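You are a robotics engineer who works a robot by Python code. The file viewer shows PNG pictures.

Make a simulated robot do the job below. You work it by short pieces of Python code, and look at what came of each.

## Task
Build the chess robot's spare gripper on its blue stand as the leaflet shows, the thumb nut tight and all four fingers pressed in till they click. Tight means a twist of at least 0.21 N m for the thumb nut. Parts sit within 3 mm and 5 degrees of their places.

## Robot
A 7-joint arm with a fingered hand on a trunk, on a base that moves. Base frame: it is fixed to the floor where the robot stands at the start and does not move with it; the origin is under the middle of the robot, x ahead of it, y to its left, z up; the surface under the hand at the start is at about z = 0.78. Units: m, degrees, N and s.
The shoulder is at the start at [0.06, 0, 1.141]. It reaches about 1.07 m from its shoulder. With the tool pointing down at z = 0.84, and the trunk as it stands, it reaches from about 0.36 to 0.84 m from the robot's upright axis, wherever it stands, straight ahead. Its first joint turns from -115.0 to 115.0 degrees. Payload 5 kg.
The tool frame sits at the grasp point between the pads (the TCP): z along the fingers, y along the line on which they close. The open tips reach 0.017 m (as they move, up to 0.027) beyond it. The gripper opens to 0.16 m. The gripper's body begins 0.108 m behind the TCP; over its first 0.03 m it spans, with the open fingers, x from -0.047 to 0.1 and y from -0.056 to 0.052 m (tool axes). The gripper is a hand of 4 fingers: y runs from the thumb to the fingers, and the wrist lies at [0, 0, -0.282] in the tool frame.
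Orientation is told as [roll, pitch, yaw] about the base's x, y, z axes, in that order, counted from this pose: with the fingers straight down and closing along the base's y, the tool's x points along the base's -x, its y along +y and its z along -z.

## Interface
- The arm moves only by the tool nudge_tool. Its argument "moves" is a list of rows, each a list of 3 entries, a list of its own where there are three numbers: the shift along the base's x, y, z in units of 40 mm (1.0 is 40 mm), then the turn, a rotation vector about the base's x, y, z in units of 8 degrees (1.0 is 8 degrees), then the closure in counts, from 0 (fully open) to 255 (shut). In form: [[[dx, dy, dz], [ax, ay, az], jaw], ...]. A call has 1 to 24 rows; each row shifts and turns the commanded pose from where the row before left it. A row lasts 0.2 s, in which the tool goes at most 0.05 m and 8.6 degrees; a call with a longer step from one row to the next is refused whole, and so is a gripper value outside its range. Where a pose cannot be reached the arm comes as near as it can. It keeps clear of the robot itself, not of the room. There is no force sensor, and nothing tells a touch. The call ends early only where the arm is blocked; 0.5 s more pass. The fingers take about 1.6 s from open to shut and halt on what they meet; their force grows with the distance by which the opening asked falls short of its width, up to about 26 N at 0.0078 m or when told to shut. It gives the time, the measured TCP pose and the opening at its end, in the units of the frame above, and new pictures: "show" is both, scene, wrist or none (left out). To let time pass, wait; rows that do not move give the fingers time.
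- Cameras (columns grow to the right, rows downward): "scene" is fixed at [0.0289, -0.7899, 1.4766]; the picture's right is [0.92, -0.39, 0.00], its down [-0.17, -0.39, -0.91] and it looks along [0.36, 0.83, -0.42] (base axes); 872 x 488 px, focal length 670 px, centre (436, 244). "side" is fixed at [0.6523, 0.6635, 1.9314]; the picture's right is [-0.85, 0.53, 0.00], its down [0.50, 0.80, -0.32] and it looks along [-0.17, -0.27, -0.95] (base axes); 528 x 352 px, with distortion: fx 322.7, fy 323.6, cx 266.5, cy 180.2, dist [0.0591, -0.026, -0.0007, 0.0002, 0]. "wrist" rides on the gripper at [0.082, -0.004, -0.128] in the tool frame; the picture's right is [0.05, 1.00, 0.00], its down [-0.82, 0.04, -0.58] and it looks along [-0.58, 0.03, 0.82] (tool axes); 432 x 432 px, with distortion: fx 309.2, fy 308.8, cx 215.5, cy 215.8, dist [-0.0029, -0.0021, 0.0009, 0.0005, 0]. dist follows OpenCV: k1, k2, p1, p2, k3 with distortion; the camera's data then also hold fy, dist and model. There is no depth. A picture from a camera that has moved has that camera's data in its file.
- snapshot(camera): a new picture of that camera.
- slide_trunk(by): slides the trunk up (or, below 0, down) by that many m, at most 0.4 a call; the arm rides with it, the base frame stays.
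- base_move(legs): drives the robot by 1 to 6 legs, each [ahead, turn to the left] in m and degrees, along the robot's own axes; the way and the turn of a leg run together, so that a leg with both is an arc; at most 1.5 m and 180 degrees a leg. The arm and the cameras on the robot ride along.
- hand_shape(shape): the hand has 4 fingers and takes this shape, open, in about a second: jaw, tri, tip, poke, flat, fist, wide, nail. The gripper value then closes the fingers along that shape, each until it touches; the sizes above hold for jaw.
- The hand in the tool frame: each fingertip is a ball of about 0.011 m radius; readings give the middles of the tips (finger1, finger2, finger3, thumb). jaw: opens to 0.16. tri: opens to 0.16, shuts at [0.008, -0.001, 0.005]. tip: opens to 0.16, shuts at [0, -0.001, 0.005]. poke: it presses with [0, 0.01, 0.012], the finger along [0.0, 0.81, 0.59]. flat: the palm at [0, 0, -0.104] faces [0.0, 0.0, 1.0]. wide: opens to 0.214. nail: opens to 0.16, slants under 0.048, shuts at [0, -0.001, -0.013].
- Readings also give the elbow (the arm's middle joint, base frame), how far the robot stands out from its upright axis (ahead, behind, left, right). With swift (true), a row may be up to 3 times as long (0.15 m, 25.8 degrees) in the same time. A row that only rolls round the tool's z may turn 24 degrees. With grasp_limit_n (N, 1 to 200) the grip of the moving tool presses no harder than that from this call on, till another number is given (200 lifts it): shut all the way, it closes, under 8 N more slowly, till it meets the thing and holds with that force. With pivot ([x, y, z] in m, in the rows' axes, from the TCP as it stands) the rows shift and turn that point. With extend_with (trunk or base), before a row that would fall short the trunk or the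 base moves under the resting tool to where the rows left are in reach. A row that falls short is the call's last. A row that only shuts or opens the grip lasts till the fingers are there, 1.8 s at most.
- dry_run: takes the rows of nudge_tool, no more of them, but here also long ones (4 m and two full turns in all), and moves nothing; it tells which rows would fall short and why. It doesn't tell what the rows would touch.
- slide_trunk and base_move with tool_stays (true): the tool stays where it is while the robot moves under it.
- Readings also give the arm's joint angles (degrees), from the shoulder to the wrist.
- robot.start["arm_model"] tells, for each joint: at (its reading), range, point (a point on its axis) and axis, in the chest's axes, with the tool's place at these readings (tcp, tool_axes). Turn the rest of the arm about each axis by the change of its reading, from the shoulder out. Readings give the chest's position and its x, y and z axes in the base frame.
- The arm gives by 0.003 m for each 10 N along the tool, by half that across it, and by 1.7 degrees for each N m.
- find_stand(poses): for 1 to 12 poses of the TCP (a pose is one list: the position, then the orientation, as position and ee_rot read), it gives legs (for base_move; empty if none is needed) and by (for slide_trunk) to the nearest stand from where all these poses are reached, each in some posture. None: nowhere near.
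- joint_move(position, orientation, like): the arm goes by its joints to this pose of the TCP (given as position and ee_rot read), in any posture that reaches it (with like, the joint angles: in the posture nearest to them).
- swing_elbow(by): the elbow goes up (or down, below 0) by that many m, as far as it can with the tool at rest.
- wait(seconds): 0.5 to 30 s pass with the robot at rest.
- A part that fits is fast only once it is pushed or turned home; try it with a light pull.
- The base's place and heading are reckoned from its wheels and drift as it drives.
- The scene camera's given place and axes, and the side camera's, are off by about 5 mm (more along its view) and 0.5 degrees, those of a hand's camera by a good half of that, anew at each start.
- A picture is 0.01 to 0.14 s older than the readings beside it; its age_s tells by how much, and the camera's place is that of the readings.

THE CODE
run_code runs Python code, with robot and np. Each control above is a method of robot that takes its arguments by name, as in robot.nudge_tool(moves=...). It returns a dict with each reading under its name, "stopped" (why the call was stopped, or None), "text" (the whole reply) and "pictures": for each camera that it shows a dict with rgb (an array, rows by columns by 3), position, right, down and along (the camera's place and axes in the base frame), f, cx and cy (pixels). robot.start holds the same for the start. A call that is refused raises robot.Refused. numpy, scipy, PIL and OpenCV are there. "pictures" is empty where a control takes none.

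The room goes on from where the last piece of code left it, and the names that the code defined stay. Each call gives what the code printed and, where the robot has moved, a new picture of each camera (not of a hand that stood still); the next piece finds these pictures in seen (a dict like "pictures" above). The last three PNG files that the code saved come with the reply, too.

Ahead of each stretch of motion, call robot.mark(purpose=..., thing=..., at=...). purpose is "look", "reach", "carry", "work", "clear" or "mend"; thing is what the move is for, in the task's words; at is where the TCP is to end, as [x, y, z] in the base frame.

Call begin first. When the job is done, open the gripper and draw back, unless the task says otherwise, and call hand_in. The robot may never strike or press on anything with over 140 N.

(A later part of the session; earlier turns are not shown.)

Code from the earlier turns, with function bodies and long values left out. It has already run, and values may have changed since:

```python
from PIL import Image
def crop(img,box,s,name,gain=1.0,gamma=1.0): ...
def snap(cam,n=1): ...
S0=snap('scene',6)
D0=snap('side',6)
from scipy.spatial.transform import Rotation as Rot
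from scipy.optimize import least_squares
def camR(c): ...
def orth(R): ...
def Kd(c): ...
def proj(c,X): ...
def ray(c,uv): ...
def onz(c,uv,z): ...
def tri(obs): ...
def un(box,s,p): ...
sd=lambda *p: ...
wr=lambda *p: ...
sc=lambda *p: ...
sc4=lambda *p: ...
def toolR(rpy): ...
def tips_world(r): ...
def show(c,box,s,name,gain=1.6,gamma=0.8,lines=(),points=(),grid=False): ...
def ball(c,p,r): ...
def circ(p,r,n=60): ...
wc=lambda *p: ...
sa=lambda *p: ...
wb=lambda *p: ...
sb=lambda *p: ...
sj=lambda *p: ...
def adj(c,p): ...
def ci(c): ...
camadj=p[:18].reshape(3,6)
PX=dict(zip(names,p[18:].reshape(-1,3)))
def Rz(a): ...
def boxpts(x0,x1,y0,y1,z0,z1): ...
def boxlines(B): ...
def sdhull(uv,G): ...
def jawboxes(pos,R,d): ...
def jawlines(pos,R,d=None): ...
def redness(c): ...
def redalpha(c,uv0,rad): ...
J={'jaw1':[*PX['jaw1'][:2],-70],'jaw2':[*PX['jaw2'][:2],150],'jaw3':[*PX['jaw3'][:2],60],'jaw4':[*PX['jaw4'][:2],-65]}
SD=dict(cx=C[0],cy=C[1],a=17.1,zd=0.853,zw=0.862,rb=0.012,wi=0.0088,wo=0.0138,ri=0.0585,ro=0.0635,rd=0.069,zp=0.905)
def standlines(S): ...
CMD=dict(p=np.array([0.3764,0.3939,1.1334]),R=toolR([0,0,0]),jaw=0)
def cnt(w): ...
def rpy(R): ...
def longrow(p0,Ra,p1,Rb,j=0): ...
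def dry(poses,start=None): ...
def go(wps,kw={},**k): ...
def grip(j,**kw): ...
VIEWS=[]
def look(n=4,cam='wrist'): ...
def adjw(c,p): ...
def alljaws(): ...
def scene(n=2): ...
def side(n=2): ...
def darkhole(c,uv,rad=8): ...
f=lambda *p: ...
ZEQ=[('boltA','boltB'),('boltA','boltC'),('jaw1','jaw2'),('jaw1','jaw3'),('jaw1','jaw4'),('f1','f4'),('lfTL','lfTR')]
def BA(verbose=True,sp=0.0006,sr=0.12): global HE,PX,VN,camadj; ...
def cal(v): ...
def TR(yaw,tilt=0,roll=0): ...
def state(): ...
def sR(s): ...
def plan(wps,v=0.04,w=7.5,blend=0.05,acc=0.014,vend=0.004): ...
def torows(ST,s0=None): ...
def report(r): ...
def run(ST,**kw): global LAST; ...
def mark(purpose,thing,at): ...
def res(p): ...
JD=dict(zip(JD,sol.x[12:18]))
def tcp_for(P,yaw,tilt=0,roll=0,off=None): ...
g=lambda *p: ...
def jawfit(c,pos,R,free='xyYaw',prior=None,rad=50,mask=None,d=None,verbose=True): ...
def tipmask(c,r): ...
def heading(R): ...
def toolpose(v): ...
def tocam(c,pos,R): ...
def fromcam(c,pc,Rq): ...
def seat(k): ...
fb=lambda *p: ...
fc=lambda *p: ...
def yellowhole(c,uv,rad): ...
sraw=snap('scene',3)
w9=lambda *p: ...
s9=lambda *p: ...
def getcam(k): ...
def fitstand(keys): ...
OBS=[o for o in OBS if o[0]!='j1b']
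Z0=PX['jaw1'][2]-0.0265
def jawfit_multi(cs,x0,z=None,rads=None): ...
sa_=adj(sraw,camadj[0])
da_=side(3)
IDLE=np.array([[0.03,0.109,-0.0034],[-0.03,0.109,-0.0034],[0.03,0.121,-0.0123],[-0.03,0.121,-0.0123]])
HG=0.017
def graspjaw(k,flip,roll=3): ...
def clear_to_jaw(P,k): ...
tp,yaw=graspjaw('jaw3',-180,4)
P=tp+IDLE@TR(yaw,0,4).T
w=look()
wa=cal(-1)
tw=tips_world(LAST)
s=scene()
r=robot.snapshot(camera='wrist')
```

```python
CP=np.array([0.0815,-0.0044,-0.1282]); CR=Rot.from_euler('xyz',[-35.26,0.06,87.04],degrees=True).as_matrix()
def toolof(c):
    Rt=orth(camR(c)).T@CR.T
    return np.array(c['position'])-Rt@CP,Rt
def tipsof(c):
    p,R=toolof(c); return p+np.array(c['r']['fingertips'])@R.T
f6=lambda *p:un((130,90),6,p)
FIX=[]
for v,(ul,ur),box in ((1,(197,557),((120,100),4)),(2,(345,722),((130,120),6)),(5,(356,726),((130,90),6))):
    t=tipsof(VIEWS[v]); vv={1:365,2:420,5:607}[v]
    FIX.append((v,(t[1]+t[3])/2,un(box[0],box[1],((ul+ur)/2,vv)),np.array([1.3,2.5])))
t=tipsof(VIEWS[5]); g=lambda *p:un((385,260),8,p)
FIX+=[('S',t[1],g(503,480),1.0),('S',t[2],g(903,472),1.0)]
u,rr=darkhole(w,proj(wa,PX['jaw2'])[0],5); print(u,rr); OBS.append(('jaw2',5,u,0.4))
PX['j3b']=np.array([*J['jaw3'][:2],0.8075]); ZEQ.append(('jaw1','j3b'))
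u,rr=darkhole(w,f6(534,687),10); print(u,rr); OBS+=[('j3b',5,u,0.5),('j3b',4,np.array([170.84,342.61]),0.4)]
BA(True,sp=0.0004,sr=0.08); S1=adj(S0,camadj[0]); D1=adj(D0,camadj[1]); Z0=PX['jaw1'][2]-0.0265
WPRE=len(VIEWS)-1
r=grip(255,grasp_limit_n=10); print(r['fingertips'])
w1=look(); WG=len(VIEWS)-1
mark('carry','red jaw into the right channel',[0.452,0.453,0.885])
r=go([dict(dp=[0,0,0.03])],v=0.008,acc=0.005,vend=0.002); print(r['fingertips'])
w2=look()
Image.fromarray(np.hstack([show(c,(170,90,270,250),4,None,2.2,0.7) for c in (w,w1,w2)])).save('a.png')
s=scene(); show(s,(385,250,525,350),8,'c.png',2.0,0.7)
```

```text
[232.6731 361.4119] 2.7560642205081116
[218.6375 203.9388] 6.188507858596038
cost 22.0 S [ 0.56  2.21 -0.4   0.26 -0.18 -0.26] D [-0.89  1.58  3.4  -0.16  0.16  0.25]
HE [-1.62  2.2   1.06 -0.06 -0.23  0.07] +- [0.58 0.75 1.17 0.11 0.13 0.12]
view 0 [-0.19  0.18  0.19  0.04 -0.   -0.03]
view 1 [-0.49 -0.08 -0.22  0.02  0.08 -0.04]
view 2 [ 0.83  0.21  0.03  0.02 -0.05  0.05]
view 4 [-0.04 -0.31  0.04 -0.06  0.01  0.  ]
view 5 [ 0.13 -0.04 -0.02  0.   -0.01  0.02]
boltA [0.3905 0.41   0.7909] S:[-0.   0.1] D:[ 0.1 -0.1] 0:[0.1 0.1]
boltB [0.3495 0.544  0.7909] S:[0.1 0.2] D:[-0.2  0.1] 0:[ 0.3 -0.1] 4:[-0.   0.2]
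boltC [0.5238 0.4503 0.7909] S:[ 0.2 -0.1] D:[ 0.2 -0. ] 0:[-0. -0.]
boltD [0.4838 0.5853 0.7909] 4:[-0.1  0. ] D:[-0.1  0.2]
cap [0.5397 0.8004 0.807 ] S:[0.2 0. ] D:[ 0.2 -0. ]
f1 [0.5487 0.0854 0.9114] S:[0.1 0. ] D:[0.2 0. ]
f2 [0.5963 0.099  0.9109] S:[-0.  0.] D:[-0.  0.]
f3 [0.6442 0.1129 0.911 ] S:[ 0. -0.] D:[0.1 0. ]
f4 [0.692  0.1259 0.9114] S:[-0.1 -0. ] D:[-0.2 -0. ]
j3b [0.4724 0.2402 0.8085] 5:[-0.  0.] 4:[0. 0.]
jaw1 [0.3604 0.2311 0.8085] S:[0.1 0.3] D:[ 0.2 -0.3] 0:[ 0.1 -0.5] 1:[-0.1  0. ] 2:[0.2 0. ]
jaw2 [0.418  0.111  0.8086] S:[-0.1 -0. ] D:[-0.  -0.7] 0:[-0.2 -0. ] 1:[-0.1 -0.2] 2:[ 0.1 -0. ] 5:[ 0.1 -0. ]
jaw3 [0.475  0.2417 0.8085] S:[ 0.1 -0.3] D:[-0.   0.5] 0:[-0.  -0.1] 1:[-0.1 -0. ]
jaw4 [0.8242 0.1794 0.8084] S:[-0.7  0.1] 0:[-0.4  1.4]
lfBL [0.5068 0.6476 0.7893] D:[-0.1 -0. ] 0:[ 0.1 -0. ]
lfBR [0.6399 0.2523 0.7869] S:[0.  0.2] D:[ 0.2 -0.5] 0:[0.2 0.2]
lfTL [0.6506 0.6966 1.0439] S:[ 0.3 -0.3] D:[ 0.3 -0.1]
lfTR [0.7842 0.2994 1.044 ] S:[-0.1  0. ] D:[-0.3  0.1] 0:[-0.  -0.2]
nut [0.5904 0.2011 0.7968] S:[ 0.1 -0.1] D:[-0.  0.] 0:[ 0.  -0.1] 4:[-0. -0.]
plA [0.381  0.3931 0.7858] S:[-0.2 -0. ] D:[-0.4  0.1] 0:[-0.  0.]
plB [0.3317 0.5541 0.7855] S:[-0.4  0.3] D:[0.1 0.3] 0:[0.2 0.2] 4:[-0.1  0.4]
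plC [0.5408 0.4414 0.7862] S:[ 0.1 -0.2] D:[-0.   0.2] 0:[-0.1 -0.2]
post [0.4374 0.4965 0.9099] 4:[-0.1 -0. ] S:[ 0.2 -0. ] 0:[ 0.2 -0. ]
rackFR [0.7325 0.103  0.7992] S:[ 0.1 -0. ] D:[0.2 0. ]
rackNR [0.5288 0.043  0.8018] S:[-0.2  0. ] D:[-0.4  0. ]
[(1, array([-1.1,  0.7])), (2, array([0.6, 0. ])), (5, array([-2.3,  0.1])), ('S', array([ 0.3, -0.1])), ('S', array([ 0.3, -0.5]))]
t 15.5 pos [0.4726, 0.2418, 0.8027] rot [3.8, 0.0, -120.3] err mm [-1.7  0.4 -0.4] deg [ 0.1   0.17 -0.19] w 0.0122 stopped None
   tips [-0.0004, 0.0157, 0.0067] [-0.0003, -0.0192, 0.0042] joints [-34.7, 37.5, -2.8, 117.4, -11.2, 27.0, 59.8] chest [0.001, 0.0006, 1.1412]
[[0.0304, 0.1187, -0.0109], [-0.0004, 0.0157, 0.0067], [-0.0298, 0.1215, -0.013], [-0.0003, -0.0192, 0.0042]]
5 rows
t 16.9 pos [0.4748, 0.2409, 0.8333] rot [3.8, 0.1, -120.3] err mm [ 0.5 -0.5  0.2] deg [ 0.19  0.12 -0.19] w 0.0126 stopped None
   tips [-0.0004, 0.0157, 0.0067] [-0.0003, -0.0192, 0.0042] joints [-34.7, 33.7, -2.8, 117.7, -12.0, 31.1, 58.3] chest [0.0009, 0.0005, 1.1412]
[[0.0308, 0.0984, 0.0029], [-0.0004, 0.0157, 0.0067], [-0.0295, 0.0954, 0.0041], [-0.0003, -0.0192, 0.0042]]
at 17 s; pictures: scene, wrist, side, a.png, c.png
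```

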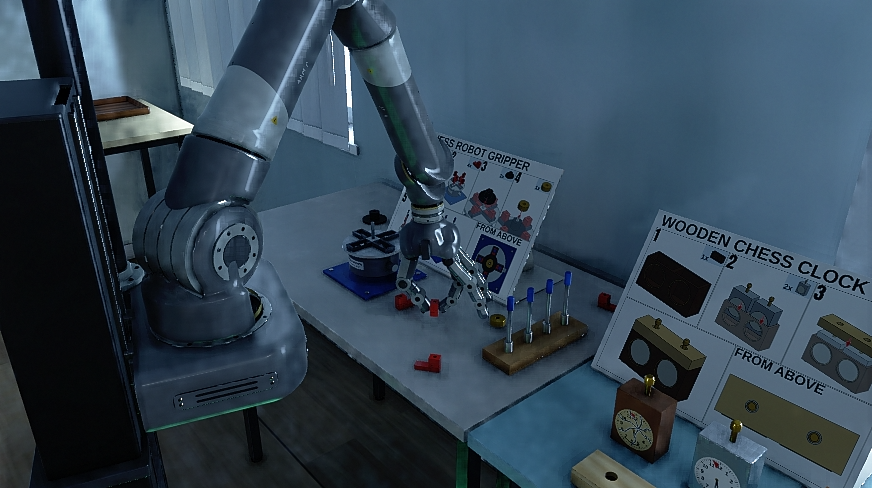

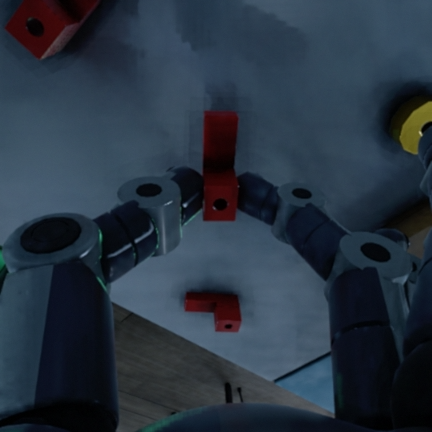

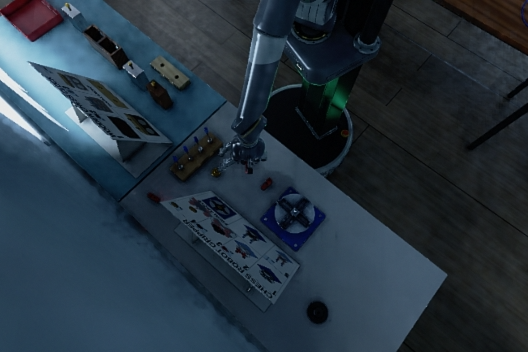

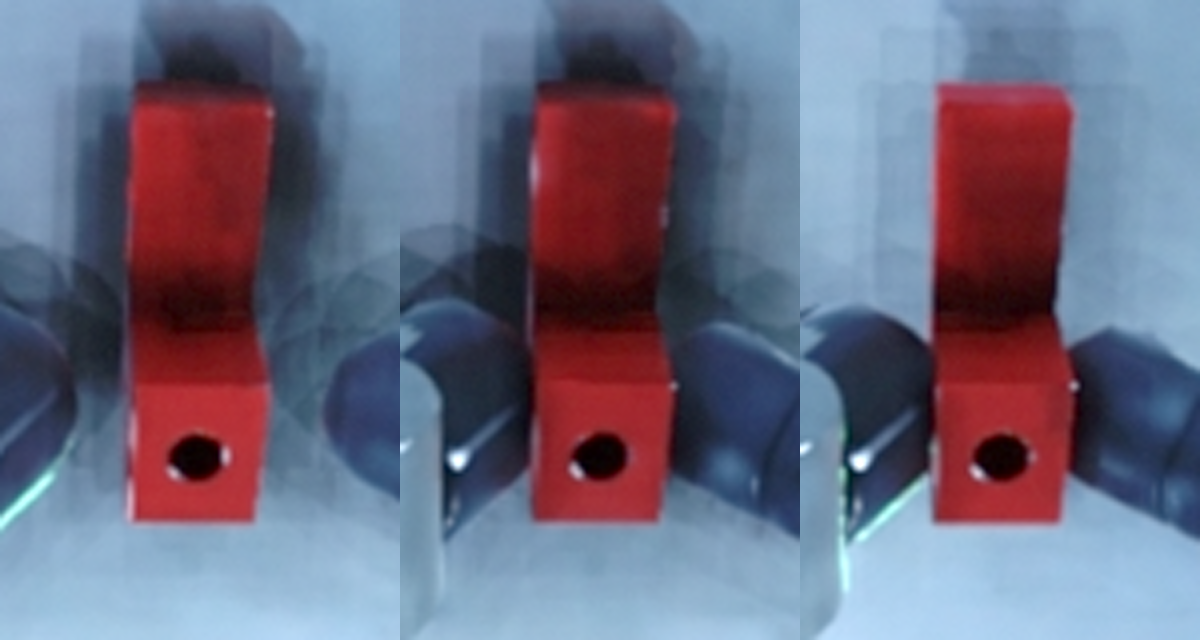

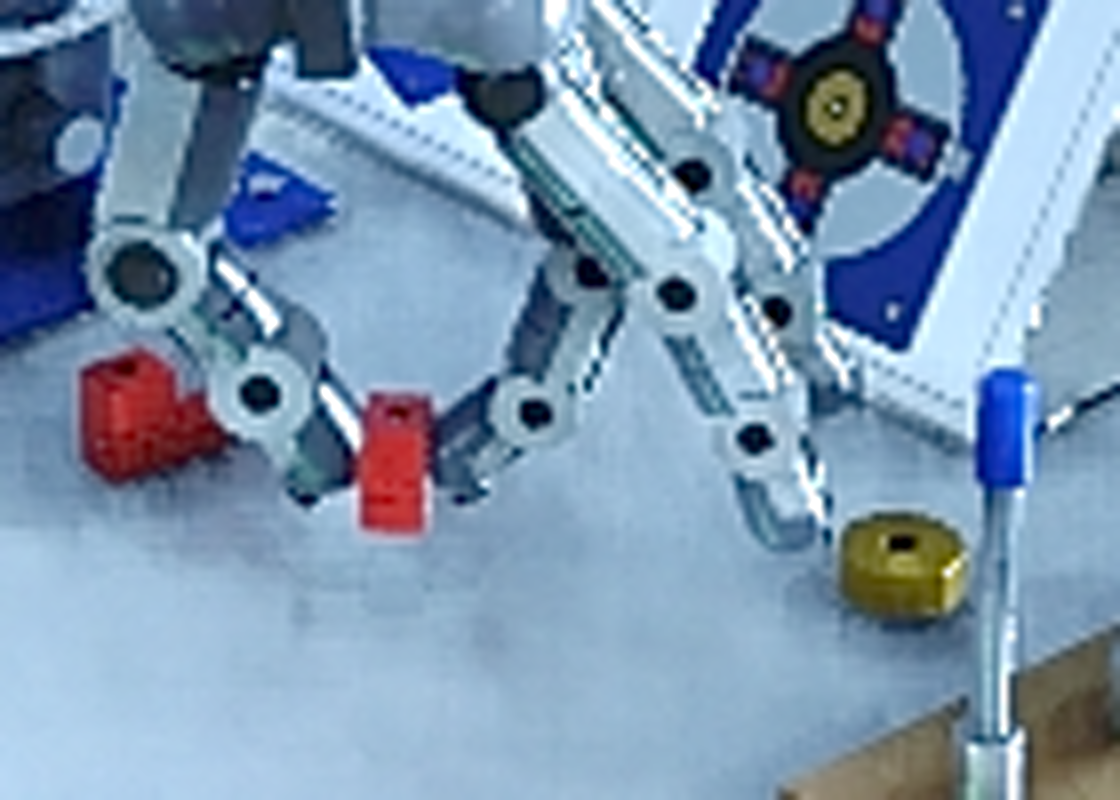

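```python
fitstand(['cx','cy','a','zd','zw','rb','wi','wo','ri','ro','zp'])
def edgepts(c,A,B,n=None,half=3.5,feat=None,sign=0,trim=0.12):
    """sub-pixel edge positions across the projected segment A-B; returns t, uv"""
    a,b=proj(c,[A,B]); Ln=np.linalg.norm(b-a); n=n or max(3,int(Ln/2.5))
    d=(b-a)/Ln; nrm=np.array([-d[1],d[0]]); ss=np.arange(-half,half+.01,0.25)
    from scipy.ndimage import map_coordinates,gaussian_filter1d
    F=feat; out=[]
    for t in np.linspace(trim,1-trim,n):
        q=a+(b-a)*t
        prof=np.mean([map_coordinates(F,(q+d*o+ss[:,None]*nrm).T[::-1],order=3,prefilter=False,mode='nearest') for o in (-1,0,1)],0)
        g=np.gradient(prof); g=np.abs(g) if sign==0 else g*sign
        i=np.argmax(g[1:-1])+1
        den=g[i-1]-2*g[i]+g[i+1]; o=0.5*(g[i-1]-g[i+1])/den if den<0 else 0
        out.append((t,q+(ss[i]+np.clip(o,-1,1)*0.25)*nrm,g[i]*4))
    return out
def redfeat(c):
    im=c['rgb']; return (im[...,0]-0.5*(im[...,1]+im[...,2])).astype(float)
def jawedges(d,view):
    l,wt,wf,lf,ht,hf=d['lt']/2,d['wt']/2,d['wf']/2,d['lf'],d['ht'],d['hf']
    E=[([l+.004,wf,hf],[lf,wf,hf]),([l+.004,-wf,hf],[lf,-wf,hf]),([-l,wt,ht],[l,wt,ht]),([-l,-wt,ht],[l,-wt,ht])]
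    if view=='toe': E+=[([lf,-wf,0],[lf,wf,0]),([-l,-wt,ht],[-l,wt,ht])]
    else: E=[([l+.013,wf,hf],[lf,wf,hf]),([l+.013,-wf,hf],[lf,-wf,hf])]+E[2:]+[([lf,-wf,hf],[lf,wf,hf]),([-l,-wf,0],[-l,wf,0]),([-l,wf,0],[-l,wt,ht]),([-l,-wf,0],[-l,-wt,ht])]
    return np.array(E,float)
def linedist(c,A,B,uv):
    a,b=proj(c,[A,B]); d=(b-a)/np.linalg.norm(b-a); return (np.array(uv)-a)@np.array([-d[1],d[0]])
def jawedgefit(c,pos,R,view,sg=(.01,.01,.0003,.3,.3,10),dims=(),hole=True):
    F=redfeat(c); sg=np.array(sg,float); d=dict(JD); piv=np.array([0,0,HG])
    pos0,R0_=pos,R; x=np.zeros(6+len(dims))
    def model(x):
        p=x[:6]*sg; Q=R0_@Rot.from_rotvec(np.radians(p[3:])).as_matrix()
        dd=dict(JD)
        for k,v in zip(dims,x[6:]): dd[k]=JD[k]+v*0.001
        return pos0+R0_@(p[:3]+piv)-Q@piv,Q,dd
    hu=darkhole(c,proj(c,pos+R@[0,0,JD['ht']])[0],10)[0]
    for half in (5,3,2):
        ps,Q,dd=model(x); E=jawedges(dd,view)@Q.T+ps
        M=[np.array([e[1] for e in edgepts(c,A,B,half=half,feat=F)]) for A,B in E]
        def res(x):
            ps,Q,dd=model(x); E=jawedges(dd,view)@Q.T+ps
            out=[linedist(c,A,B,m)/0.6 for (A,B),m in zip(E,M)]
            if hole: out.append((proj(c,ps+Q@[0,0,dd['ht']])[0]-hu)/0.4)
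            return np.r_[np.concatenate(out),x]
        sol=least_squares(res,x,loss='soft_l1'); x=sol.x
    ps,Q,dd=model(x); E=jawedges(dd,view)@Q.T+ps
    print('jaw change',(x[:3]*sg[:3]*1000).round(2),(x[3:6]*sg[3:]).round(2),'edges',[round(float(np.median(linedist(c,A,B,m))),2) for (A,B),m in zip(E,M)],'hole',(proj(c,ps+Q@[0,0,dd['ht']])[0]-hu).round(2))
    if dims: print({k:round(float(v),4) for k,v in dd.items()})
    return ps,Q,dd
cg=cal(WG)
pos,R,dd=jawedgefit(cg,np.array([*PX['j3b'][:2],Z0]),Rz(60),'toe',dims=('lt','wt','wf','lf'))
print(pos,heading(R))
HELD=tocam(cg,pos,R)
c=cal(-1); pos,R,dd=jawedgefit(c,*fromcam(c,*HELD),'toe',dims=('lt','wt','wf','lf'))
JD.update(dd); HELD=tocam(c,pos,R)
show(c,(170,90,270,250),7,'a.png',2.2,0.7,lines=jawlines(pos,R))
```

```text
{'cx': 0.4372, 'cy': 0.4975, 'a': 17.0898, 'zd': 0.8617, 'zw': 0.8711, 'rb': 0.0117, 'wi': 0.0083, 'wo': 0.013, 'ri': 0.0585, 'ro': 0.0625, 'rd': 0.068, 'zp': 0.9108}
[[0.3, 0.1], [-0.3, 0.1], [0.4, 0.1], [0.5, 0.2], [0.2, -0.3], [-1.0, 0.1], [-0.1, -0.0], [0.4, -0.3], [0.7, 0.3], [-0.7, -0.3], [-1.5, -0.0], [0.2, -0.2], [-0.2, 0.2], [-0.4, 0.0], [-0.3, -0.1], [-0.6, -0.1], [0.0, -0.5], [0.2, 0.4], [0.4, 0.0], [0.3, -0.1], [-0.3, -0.0], [0.4, -0.3], [0.5, 0.2], [-0.1, -0.6], [0.0, 0.2], [-1.3, -0.2], [0.8, -0.8]]
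jaw change [ 0.04 -0.18 -0.04] [ 0.17  0.01 -0.23] edges [-0.07, 0.03, 0.02, 0.01, 0.09, 0.0] hole [0.01 0.01]
{'lt': 0.0197, 'wt': 0.0158, 'ht': 0.0267, 'lf': 0.0339, 'wf': 0.016, 'hf': 0.0082}
[0.4725 0.2402 0.782 ] 59.767729473518884
jaw change [-0.09 -0.14  0.01] [ 0.18 -0.02  0.38] edges [-0.05, -0.04, -0.09, 0.13, -0.0, 0.01] hole [ 0.13 -0.05]
{'lt': 0.0199, 'wt': 0.0158, 'ht': 0.0267, 'lf': 0.0361, 'wf': 0.016, 'hf': 0.0082}
at 17 s; pictures: a.png
```

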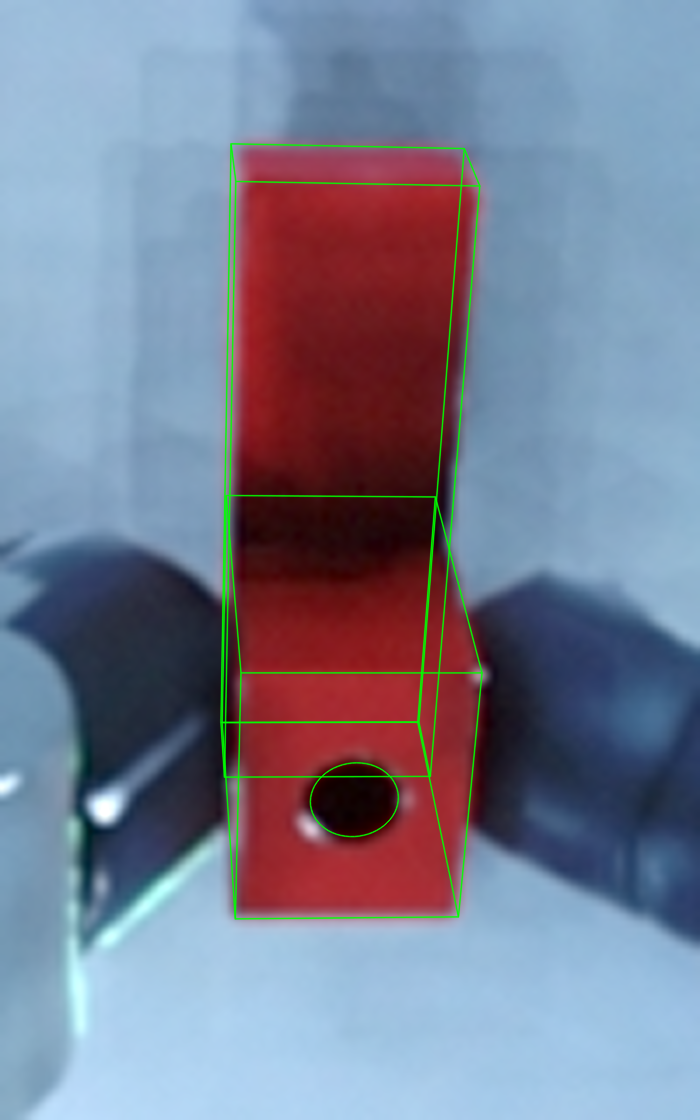

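```python
RH=0.0481
def cmd_for(c,pos,R,pos_d,R_d,level=False):
    """commanded pose that takes the held part from (pos,R), as seen in view c, to (pos_d,R_d); turns about z only"""
    dyaw=(heading(R_d)-heading(R)+180)%360-180
    p0=c['cmd']['p']
    return pos_d+Rz(dyaw)@(p0-pos), c['cmd']['yaw']+dyaw
def seat(k,S=None):
    S=S or SD; a=S['a']+90*k
    return np.array([S['cx'],S['cy'],S['zd']])+Rz(a)@[RH,0,0],Rz(a-180)
sp,sR_=seat(3)
tp,yaw=cmd_for(c,pos,R,sp,sR_); print(tp,yaw)
hov=SD['zw']-SD['zd']+0.008
r=go([dict(dp=[0,0.01,0.09]),dict(p=tp+[0.003,-0.01,hov+0.025],yaw=yaw),dict(p=tp+[0,0,hov])],v=0.032,acc=0.009,vend=0.002,blend=0.04)
w=look(); c=cal(-1); pos,R,_=jawedgefit(c,*fromcam(c,*HELD),'toe',sg=(.002,.002,.0003,.3,.3,2))
print(pos,heading(R))
show(c,(120,0,320,240),5,'a.png',2.2,0.7,lines=jawlines(pos,R)+standlines(SD))
show(c,(120,0,320,240),5,'b.png',2.6,0.7)
```

```text
[0.4516 0.4526 0.883 ] -73.1872309601651
13 rows
t 19.8 pos [0.4504, 0.4537, 0.9011] rot [3.9, 0.1, -73.3] err mm [-1.2  1.1  0.6] deg [ 0.07  0.12 -0.11] w 0.0126 stopped None
   tips [-0.0004, 0.0157, 0.0067] [-0.0003, -0.0192, 0.0042] joints [-42.4, 38.1, 10.5, 95.4, -25.9, 51.5, 29.0] chest [0.0012, 0.0003, 1.1408]
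jaw change [-0.21  0.17 -0.26] [-0.22 -0.05 -0.56] edges [-0.07, 0.16, 0.17, -0.51, -0.08, 0.06] hole [-0.39 -0.1 ]
[0.4494 0.4519 0.8799] 106.48935668026893
at 20 s; pictures: scene, wrist, side, a.png, b.png
```

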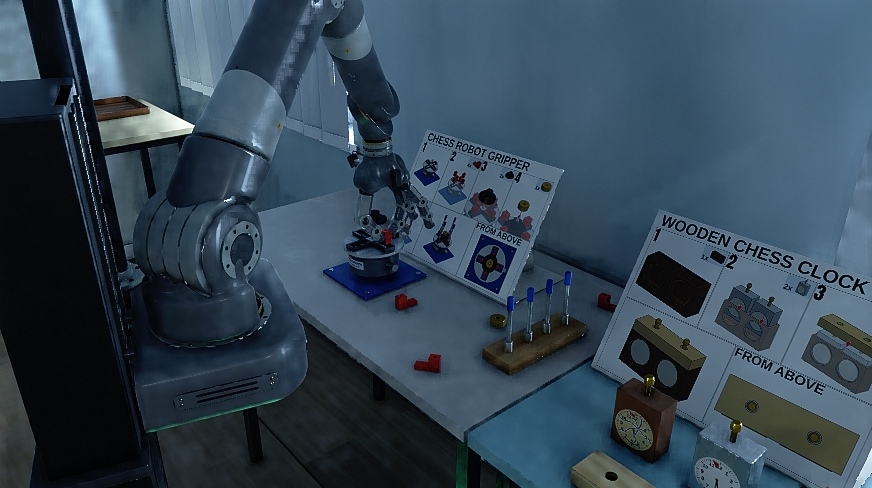

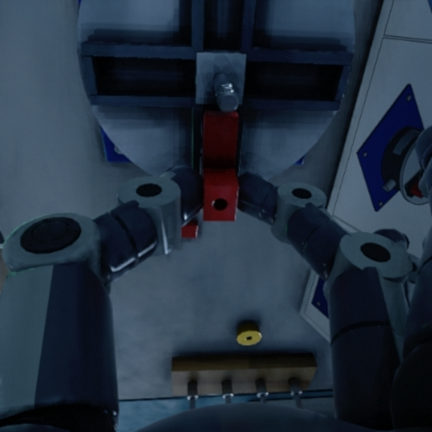

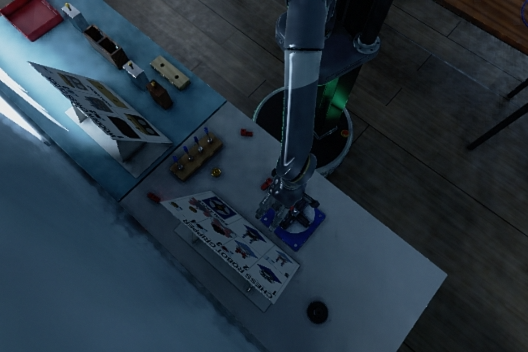

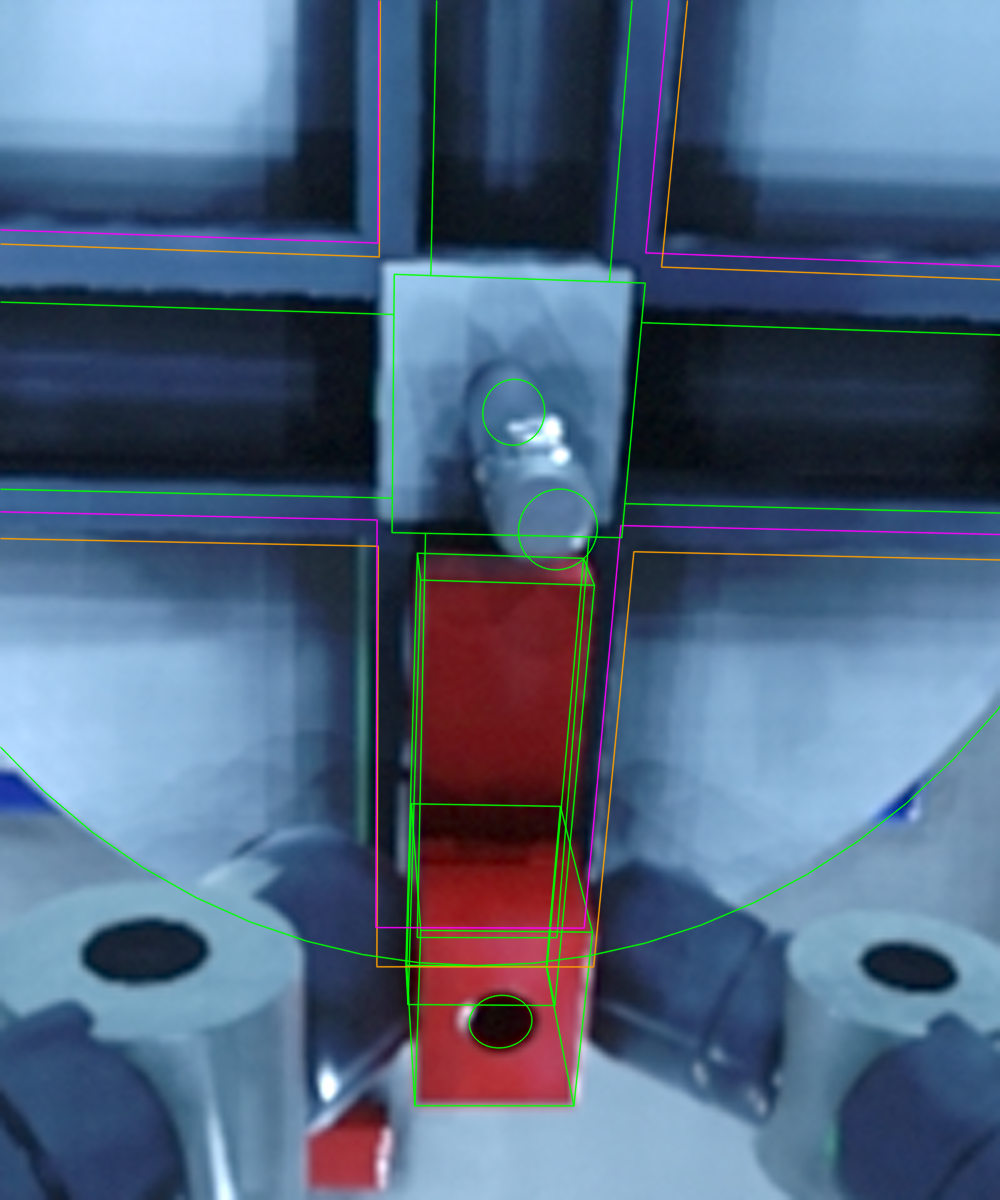

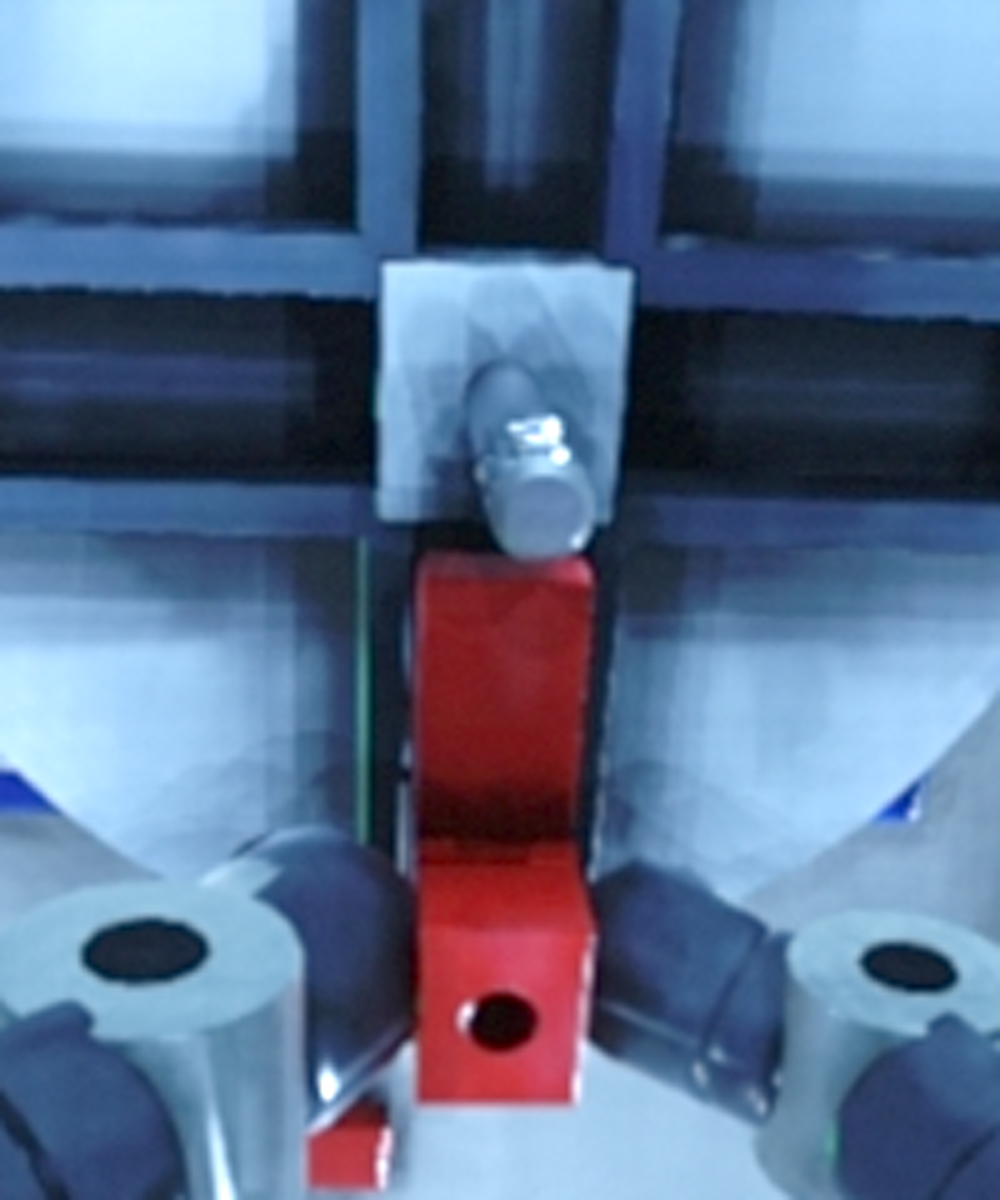

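```python
def lum(c): return (c['rgb'].astype(float)@[0.3,0.5,0.2])
def standedges(S,chs):
    """(A,B,sign): sign +1 if the picture gets brighter toward the +normal (world: left of A->B seen from above is decided later)"""
    E=[]; c0=np.array([S['cx'],S['cy'],0]); z=S['zw']
    for k in range(4):
        R=Rz(S['a']+90*k); T=lambda *p:c0+R@np.array(p)
        # each edge: A, B, a point on the brighter side
        E.append((('blk',k),T(S['rb'],-S['wi'],z),T(S['rb'],S['wi'],z),T(0,0,z)))
        if k in chs:
            for s in (1,-1):
                E.append((('in',k,s),T(S['rb']+.002,s*S['wi'],z),T(S['ri']-.002,s*S['wi'],z),T(0.03,s*0.02,z)))
            E.append((('end',k),T(S['ri'],-S['wi'],z),T(S['ri'],S['wi'],z),T(0.07,0,z)))
    return E
def standedgefit(c,chs,keys=('cx','cy','a'),skip=(),S=None,occl=None,name=None):
    S=dict(S or SD); F=lum(c); x=np.array([S[k] for k in keys])
    for half in (5,2.5,1.5):
        M={}
        for nm,A,B,Pb in standedges(S,chs):
            if nm in skip: continue
            sign=np.sign(linedist(c,A,B,proj(c,Pb)[0]))
            e=[q for q in edgepts(c,A,B,half=half,feat=F,sign=sign) if 4<q[1][0]<427 and 4<q[1][1]<427 and q[2]>1.5 and (occl is None or not occl(q[1]))]
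            if len(e)>=3: M[nm]=np.array([q[1] for q in e])
        def res(x):
            T=dict(S); T.update(zip(keys,x))
            return np.concatenate([linedist(c,A,B,M[nm]) for nm,A,B,_ in standedges(T,chs) if nm in M])
        sol=least_squares(res,x,x_scale='jac',loss='cauchy',f_scale=0.4); x=sol.x; S.update(zip(keys,x))
    print({k:round(float(S[k]),5) for k in keys},{nm:(len(M[nm]),round(float(np.median(linedist(c,A,B,M[nm]))),2)) for nm,A,B,_ in standedges(S,chs) if nm in M})
    return S
S=standedgefit(c,(0,1,2),keys=('cx','cy','a','rb','wi','ri'))
show(c,(70,0,360,130),4,'a.png',2.6,0.7,lines=standlines(S))
sp,sR_=seat(3,S); print('seat',sp,heading(sR_),'jaw',pos,heading(R),'diff in jaw axes',R.T@(sp-pos)*1000)
pos_h,R_h=fromcam(c,*HELD); print('by the earlier in-hand pose',R_h.T@(sp-pos_h)*1000,heading(R_h))
print(Rot.from_matrix(R).as_euler('xyz',degrees=True))
s=scene(4); show(s,(345,205,420,265),14,'b.png',2.0,0.7,lines=jawlines(pos,R)+standlines(S))
```

```text
{'cx': 0.43579, 'cy': 0.49825, 'a': 16.97871, 'rb': 0.01165, 'wi': 0.00858, 'ri': 0.05903} {('blk', 0): (14, -0.08), ('in', 0, 1): (35, -0.12), ('in', 0, -1): (33, 0.08), ('end', 0): (14, -0.02), ('blk', 1): (14, 0.04), ('in', 1, 1): (14, 0.23), ('in', 1, -1): (15, 0.2), ('blk', 2): (15, 0.23), ('in', 2, 1): (35, 0.05), ('in', 2, -1): (38, -0.09), ('end', 2): (15, 0.04), ('blk', 3): (7, -0.45)}
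seat [0.4498 0.4522 0.8617] 106.97871294329218 jaw [0.4494 0.4519 0.8799] 106.48935668026893 diff in jaw axes [  0.1642  -0.5978 -18.2721]
by the earlier in-hand pose [ -0.0185  -0.5599 -18.5255] 107.04557420338749
[  0.1131  -0.1498 106.4894]
at 20 s; pictures: a.png, b.png
```

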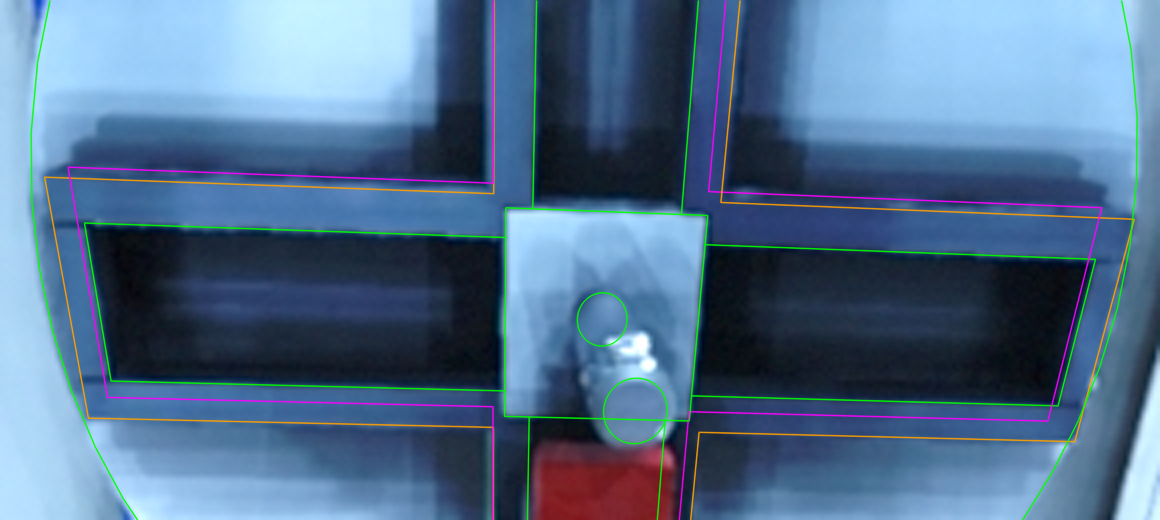

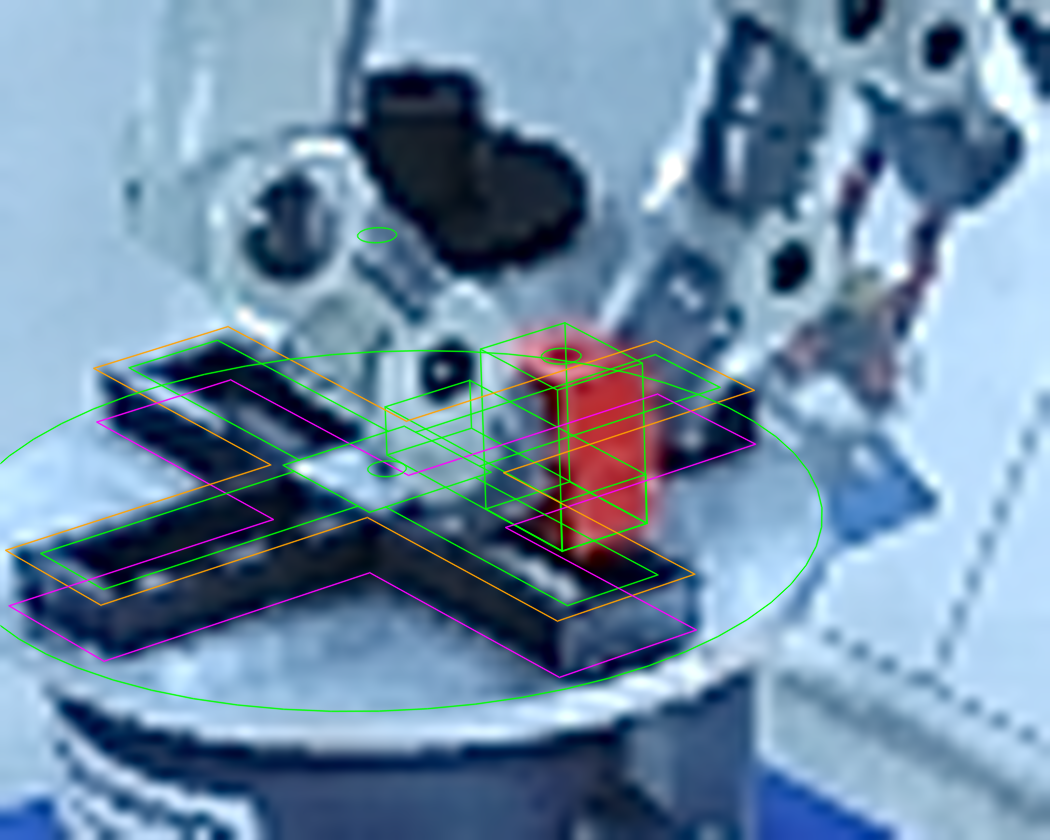

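```python
SD.update(rb=0.01162,wi=0.00858,ri=0.05903,ro=0.063,wo=0.0135,a=17.0); RH=0.0483
def halfpose(a,b):
    return (a[0]+b[0])/2, a[1]@Rot.from_rotvec(0.5*Rot.from_matrix(a[1].T@b[1]).as_rotvec()).as_matrix()
pos,R=halfpose((pos,R),(pos_h,R_h))
sp,sR_=seat(3,S); tp,yaw=cmd_for(c,pos,R,sp,sR_)
hov=SD['zw']-SD['zd']+0.002
r=go([dict(p=tp+[0,0,hov],yaw=yaw)],v=0.004,acc=0.003,vend=0.002)
def check(k,view='toe',name='a.png',box=(150,40,290,240),chs=None,occl=None,skip=()):
    global w,c,pos,R,S,sp,sR_
    w=look(); c=cal(-1); ph,Rh=fromcam(c,*HELD)
    pos,R,_=jawedgefit(c,ph,Rh,view,sg=(.001,.001,.0003,.3,.3,1))
    S=standedgefit(c,chs if chs is not None else [i for i in range(4) if i!=k],occl=occl,skip=skip)
    sp,sR_=seat(k,S)
    print('fit: seat-jaw mm',(R.T@(sp-pos)*1000).round(2),'dyaw',round((heading(sR_)-heading(R)+180)%360-180,2),'| held: ',(Rh.T@(sp-ph)*1000).round(2),round((heading(sR_)-heading(Rh)+180)%360-180,2),'tilt',Rot.from_matrix(sR_.T@R).as_euler('xyz',degrees=True).round(2))
    pos,R=halfpose((pos,R),(ph,Rh))
    Image.fromarray(np.hstack([show(c,box,5,None,2.6,0.7,lines=jawlines(pos,R)+standlines(S)),show(c,box,5,None,2.6,0.7)])).save(name)
check(3)
```

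```text
3 rows
t 20.8 pos [0.4523, 0.4539, 0.8939] rot [4.0, 0.1, -72.9] err mm [0.2 1.2 0.4] deg [0.1  0.03 0.08] w 0.0126 stopped None
   tips [-0.0004, 0.0157, 0.0067] [-0.0003, -0.0192, 0.0042] joints [-42.3, 38.9, 10.5, 95.4, -25.9, 50.6, 28.9] chest [0.0013, 0.0003, 1.1408]
jaw change [-3.79 -0.33 -4.63] [-0.18  0.36 -0.44] edges [-0.43, 0.64, -0.46, 0.43, -0.46, 0.53] hole [-0.3  1.1]
{'cx': 0.43666, 'cy': 0.49771, 'a': 17.07147} {('blk', 0): (15, -0.24), ('in', 0, 1): (37, 0.15), ('in', 0, -1): (35, -0.3), ('end', 0): (15, -1.43), ('blk', 1): (15, -0.41), ('in', 1, 1): (15, 0.28), ('in', 1, -1): (16, -0.43), ('blk', 2): (16, -0.16), ('in', 2, 1): (38, 0.26), ('in', 2, -1): (41, -0.17), ('end', 2): (16, -1.33), ('blk', 3): (12, -0.9)}
fit: seat-jaw mm [ 4.13  1.16 -4.63] dyaw -0.03 | held:  [ 0.22  0.72 -9.29] -0.47 tilt [0.1  0.22 0.03]
at 21 s; pictures: scene, wrist, side, a.png
```

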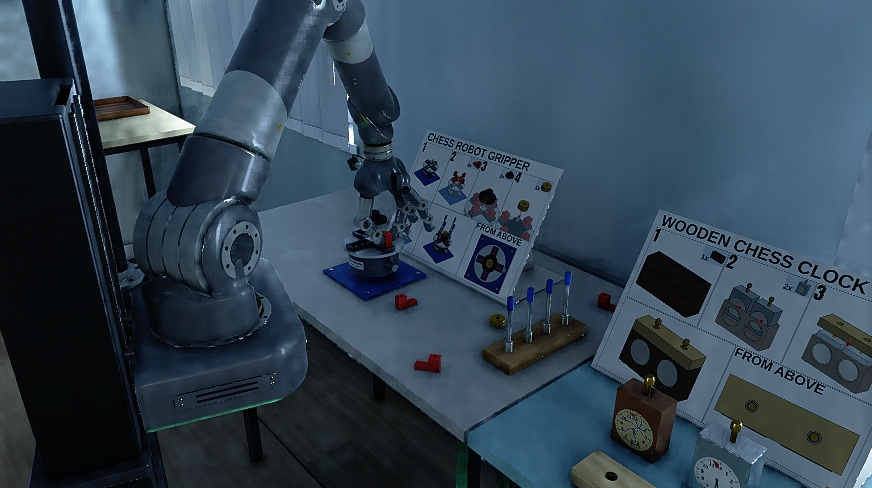

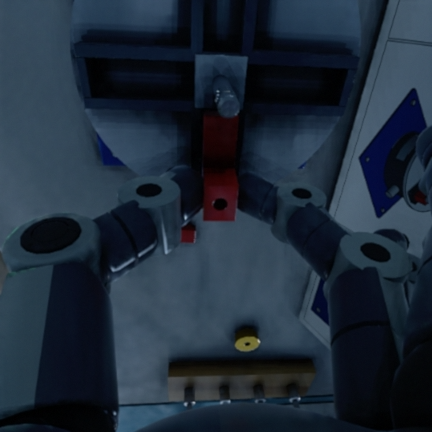

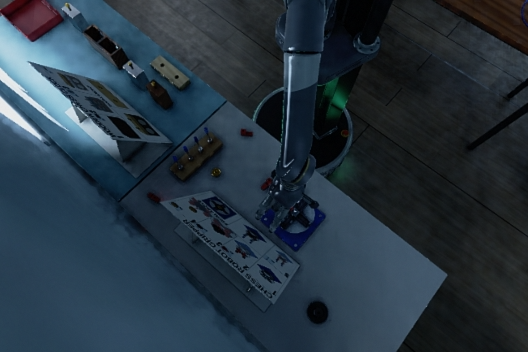

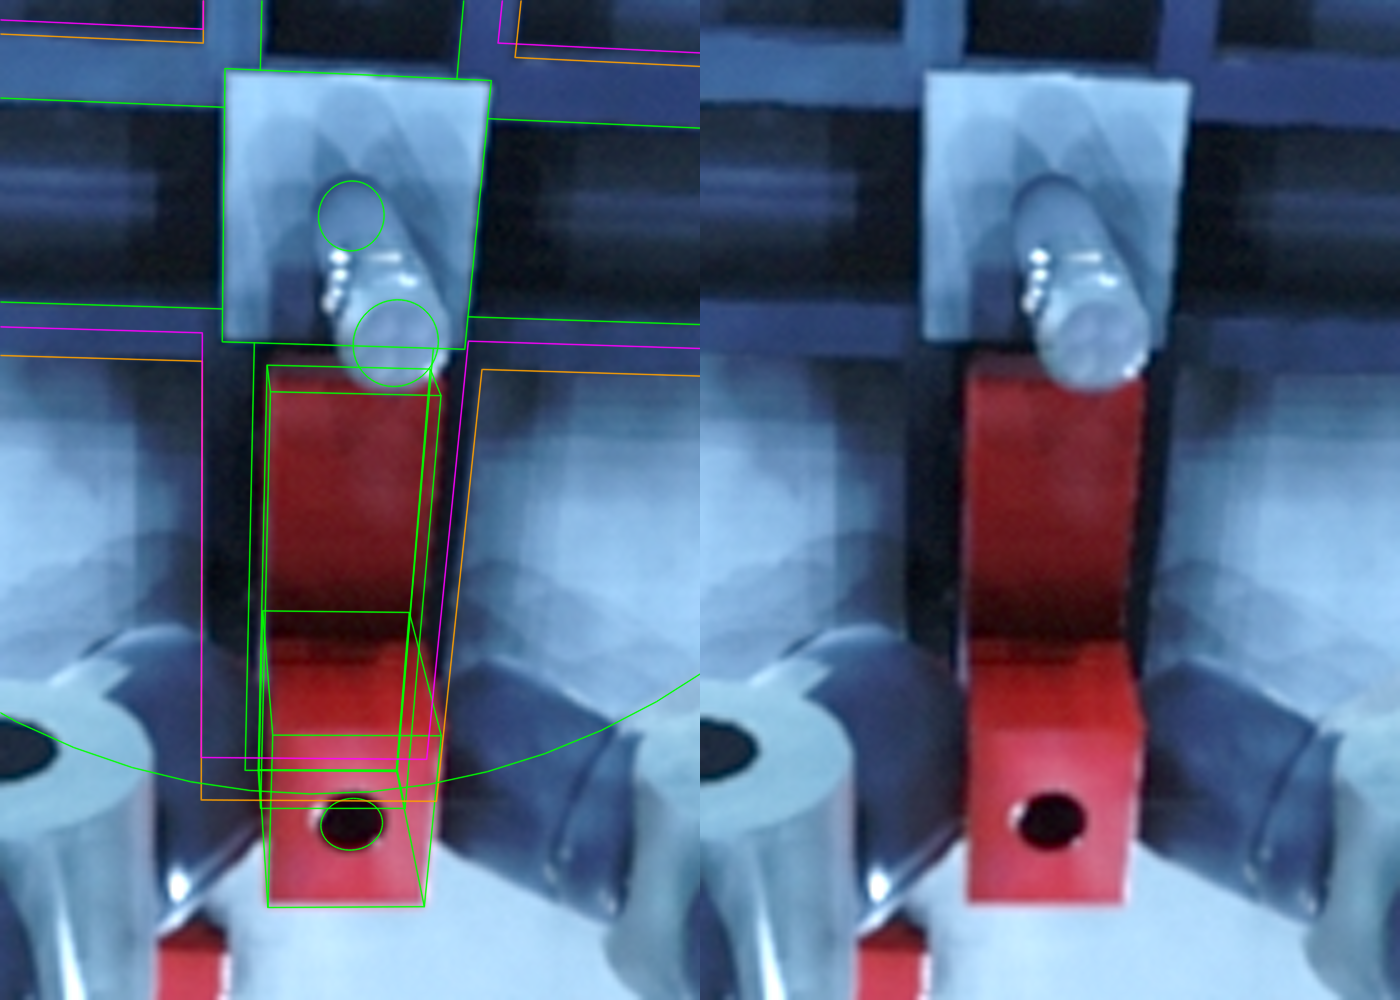

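```python
def standfit_z(c,chs,occl=None,skip=(),S0_=None):
    S=standedgefit(c,chs,keys=('cx','cy','a','zw'),occl=occl,skip=skip,S=S0_); S=dict(S)
    dz=S['zw']-SD['zw']; S['zd']=SD['zd']+dz; S['zp']=SD['zp']+dz
    return S
for v in (8,9):
    c=cal(v); S=standfit_z(c,(0,1,2),skip=(('blk',3),)); ph,Rh=fromcam(c,*HELD); sp,sR_=seat(3,S)
    print(v,'seat-jaw',(Rh.T@(sp-ph)*1000).round(2),round(heading(sR_)-heading(Rh),2),'cmd',c['cmd']['p'],c['cmd']['yaw'],'cmd for seat',cmd_for(c,ph,Rh,sp,sR_), 'hole',darkhole(c,(220,204),10)[0])
print(darkhole(VIEWS[7],(220,204),10)[0])
Image.fromarray(np.hstack([show(c,(180,80,260,230),7,None,2.6,0.7,lines=jawlines(ph,Rh)+standlines(S)),show(c,(180,80,260,230),7,None,4,0.6)])).save('a.png')
```

```text
{'cx': 0.43579, 'cy': 0.49825, 'a': 16.98214, 'zw': 0.8711} {('blk', 0): (15, -0.03), ('in', 0, 1): (35, -0.11), ('in', 0, -1): (33, 0.06), ('end', 0): (15, -0.01), ('blk', 1): (14, 0.11), ('in', 1, 1): (15, 0.26), ('in', 1, -1): (15, 0.11), ('blk', 2): (15, 0.27), ('in', 2, 1): (36, 0.08), ('in', 2, -1): (38, -0.08), ('end', 2): (16, 0.02)}
8 seat-jaw [ -0.22  -0.56 -18.51] -0.06 cmd [0.4516 0.4526 0.9005] -73.1872309601651 cmd for seat (array([0.4521, 0.4526, 0.8819]), np.float64(-73.25066807890977)) hole [220.0181 203.9844]
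{'cx': 0.43685, 'cy': 0.49745, 'a': 17.07025, 'zw': 0.86954} {('blk', 0): (15, 0.09), ('in', 0, 1): (37, -0.02), ('in', 0, -1): (34, -0.1), ('end', 0): (15, -0.05), ('blk', 1): (15, -0.17), ('in', 1, 1): (15, 0.16), ('in', 1, -1): (16, -0.12), ('blk', 2): (15, 0.02), ('in', 2, 1): (37, 0.03), ('in', 2, -1): (40, -0.03), ('end', 2): (16, 0.09)}
9 seat-jaw [ -0.09   0.62 -10.83] -0.47 cmd [0.4521 0.4527 0.8935] -72.97596267475032 cmd for seat (array([0.4515, 0.4524, 0.8827]), np.float64(-73.44926785987272)) hole [219.871  203.8847]
[219.9981 203.8523]
at 21 s; pictures: a.png
```

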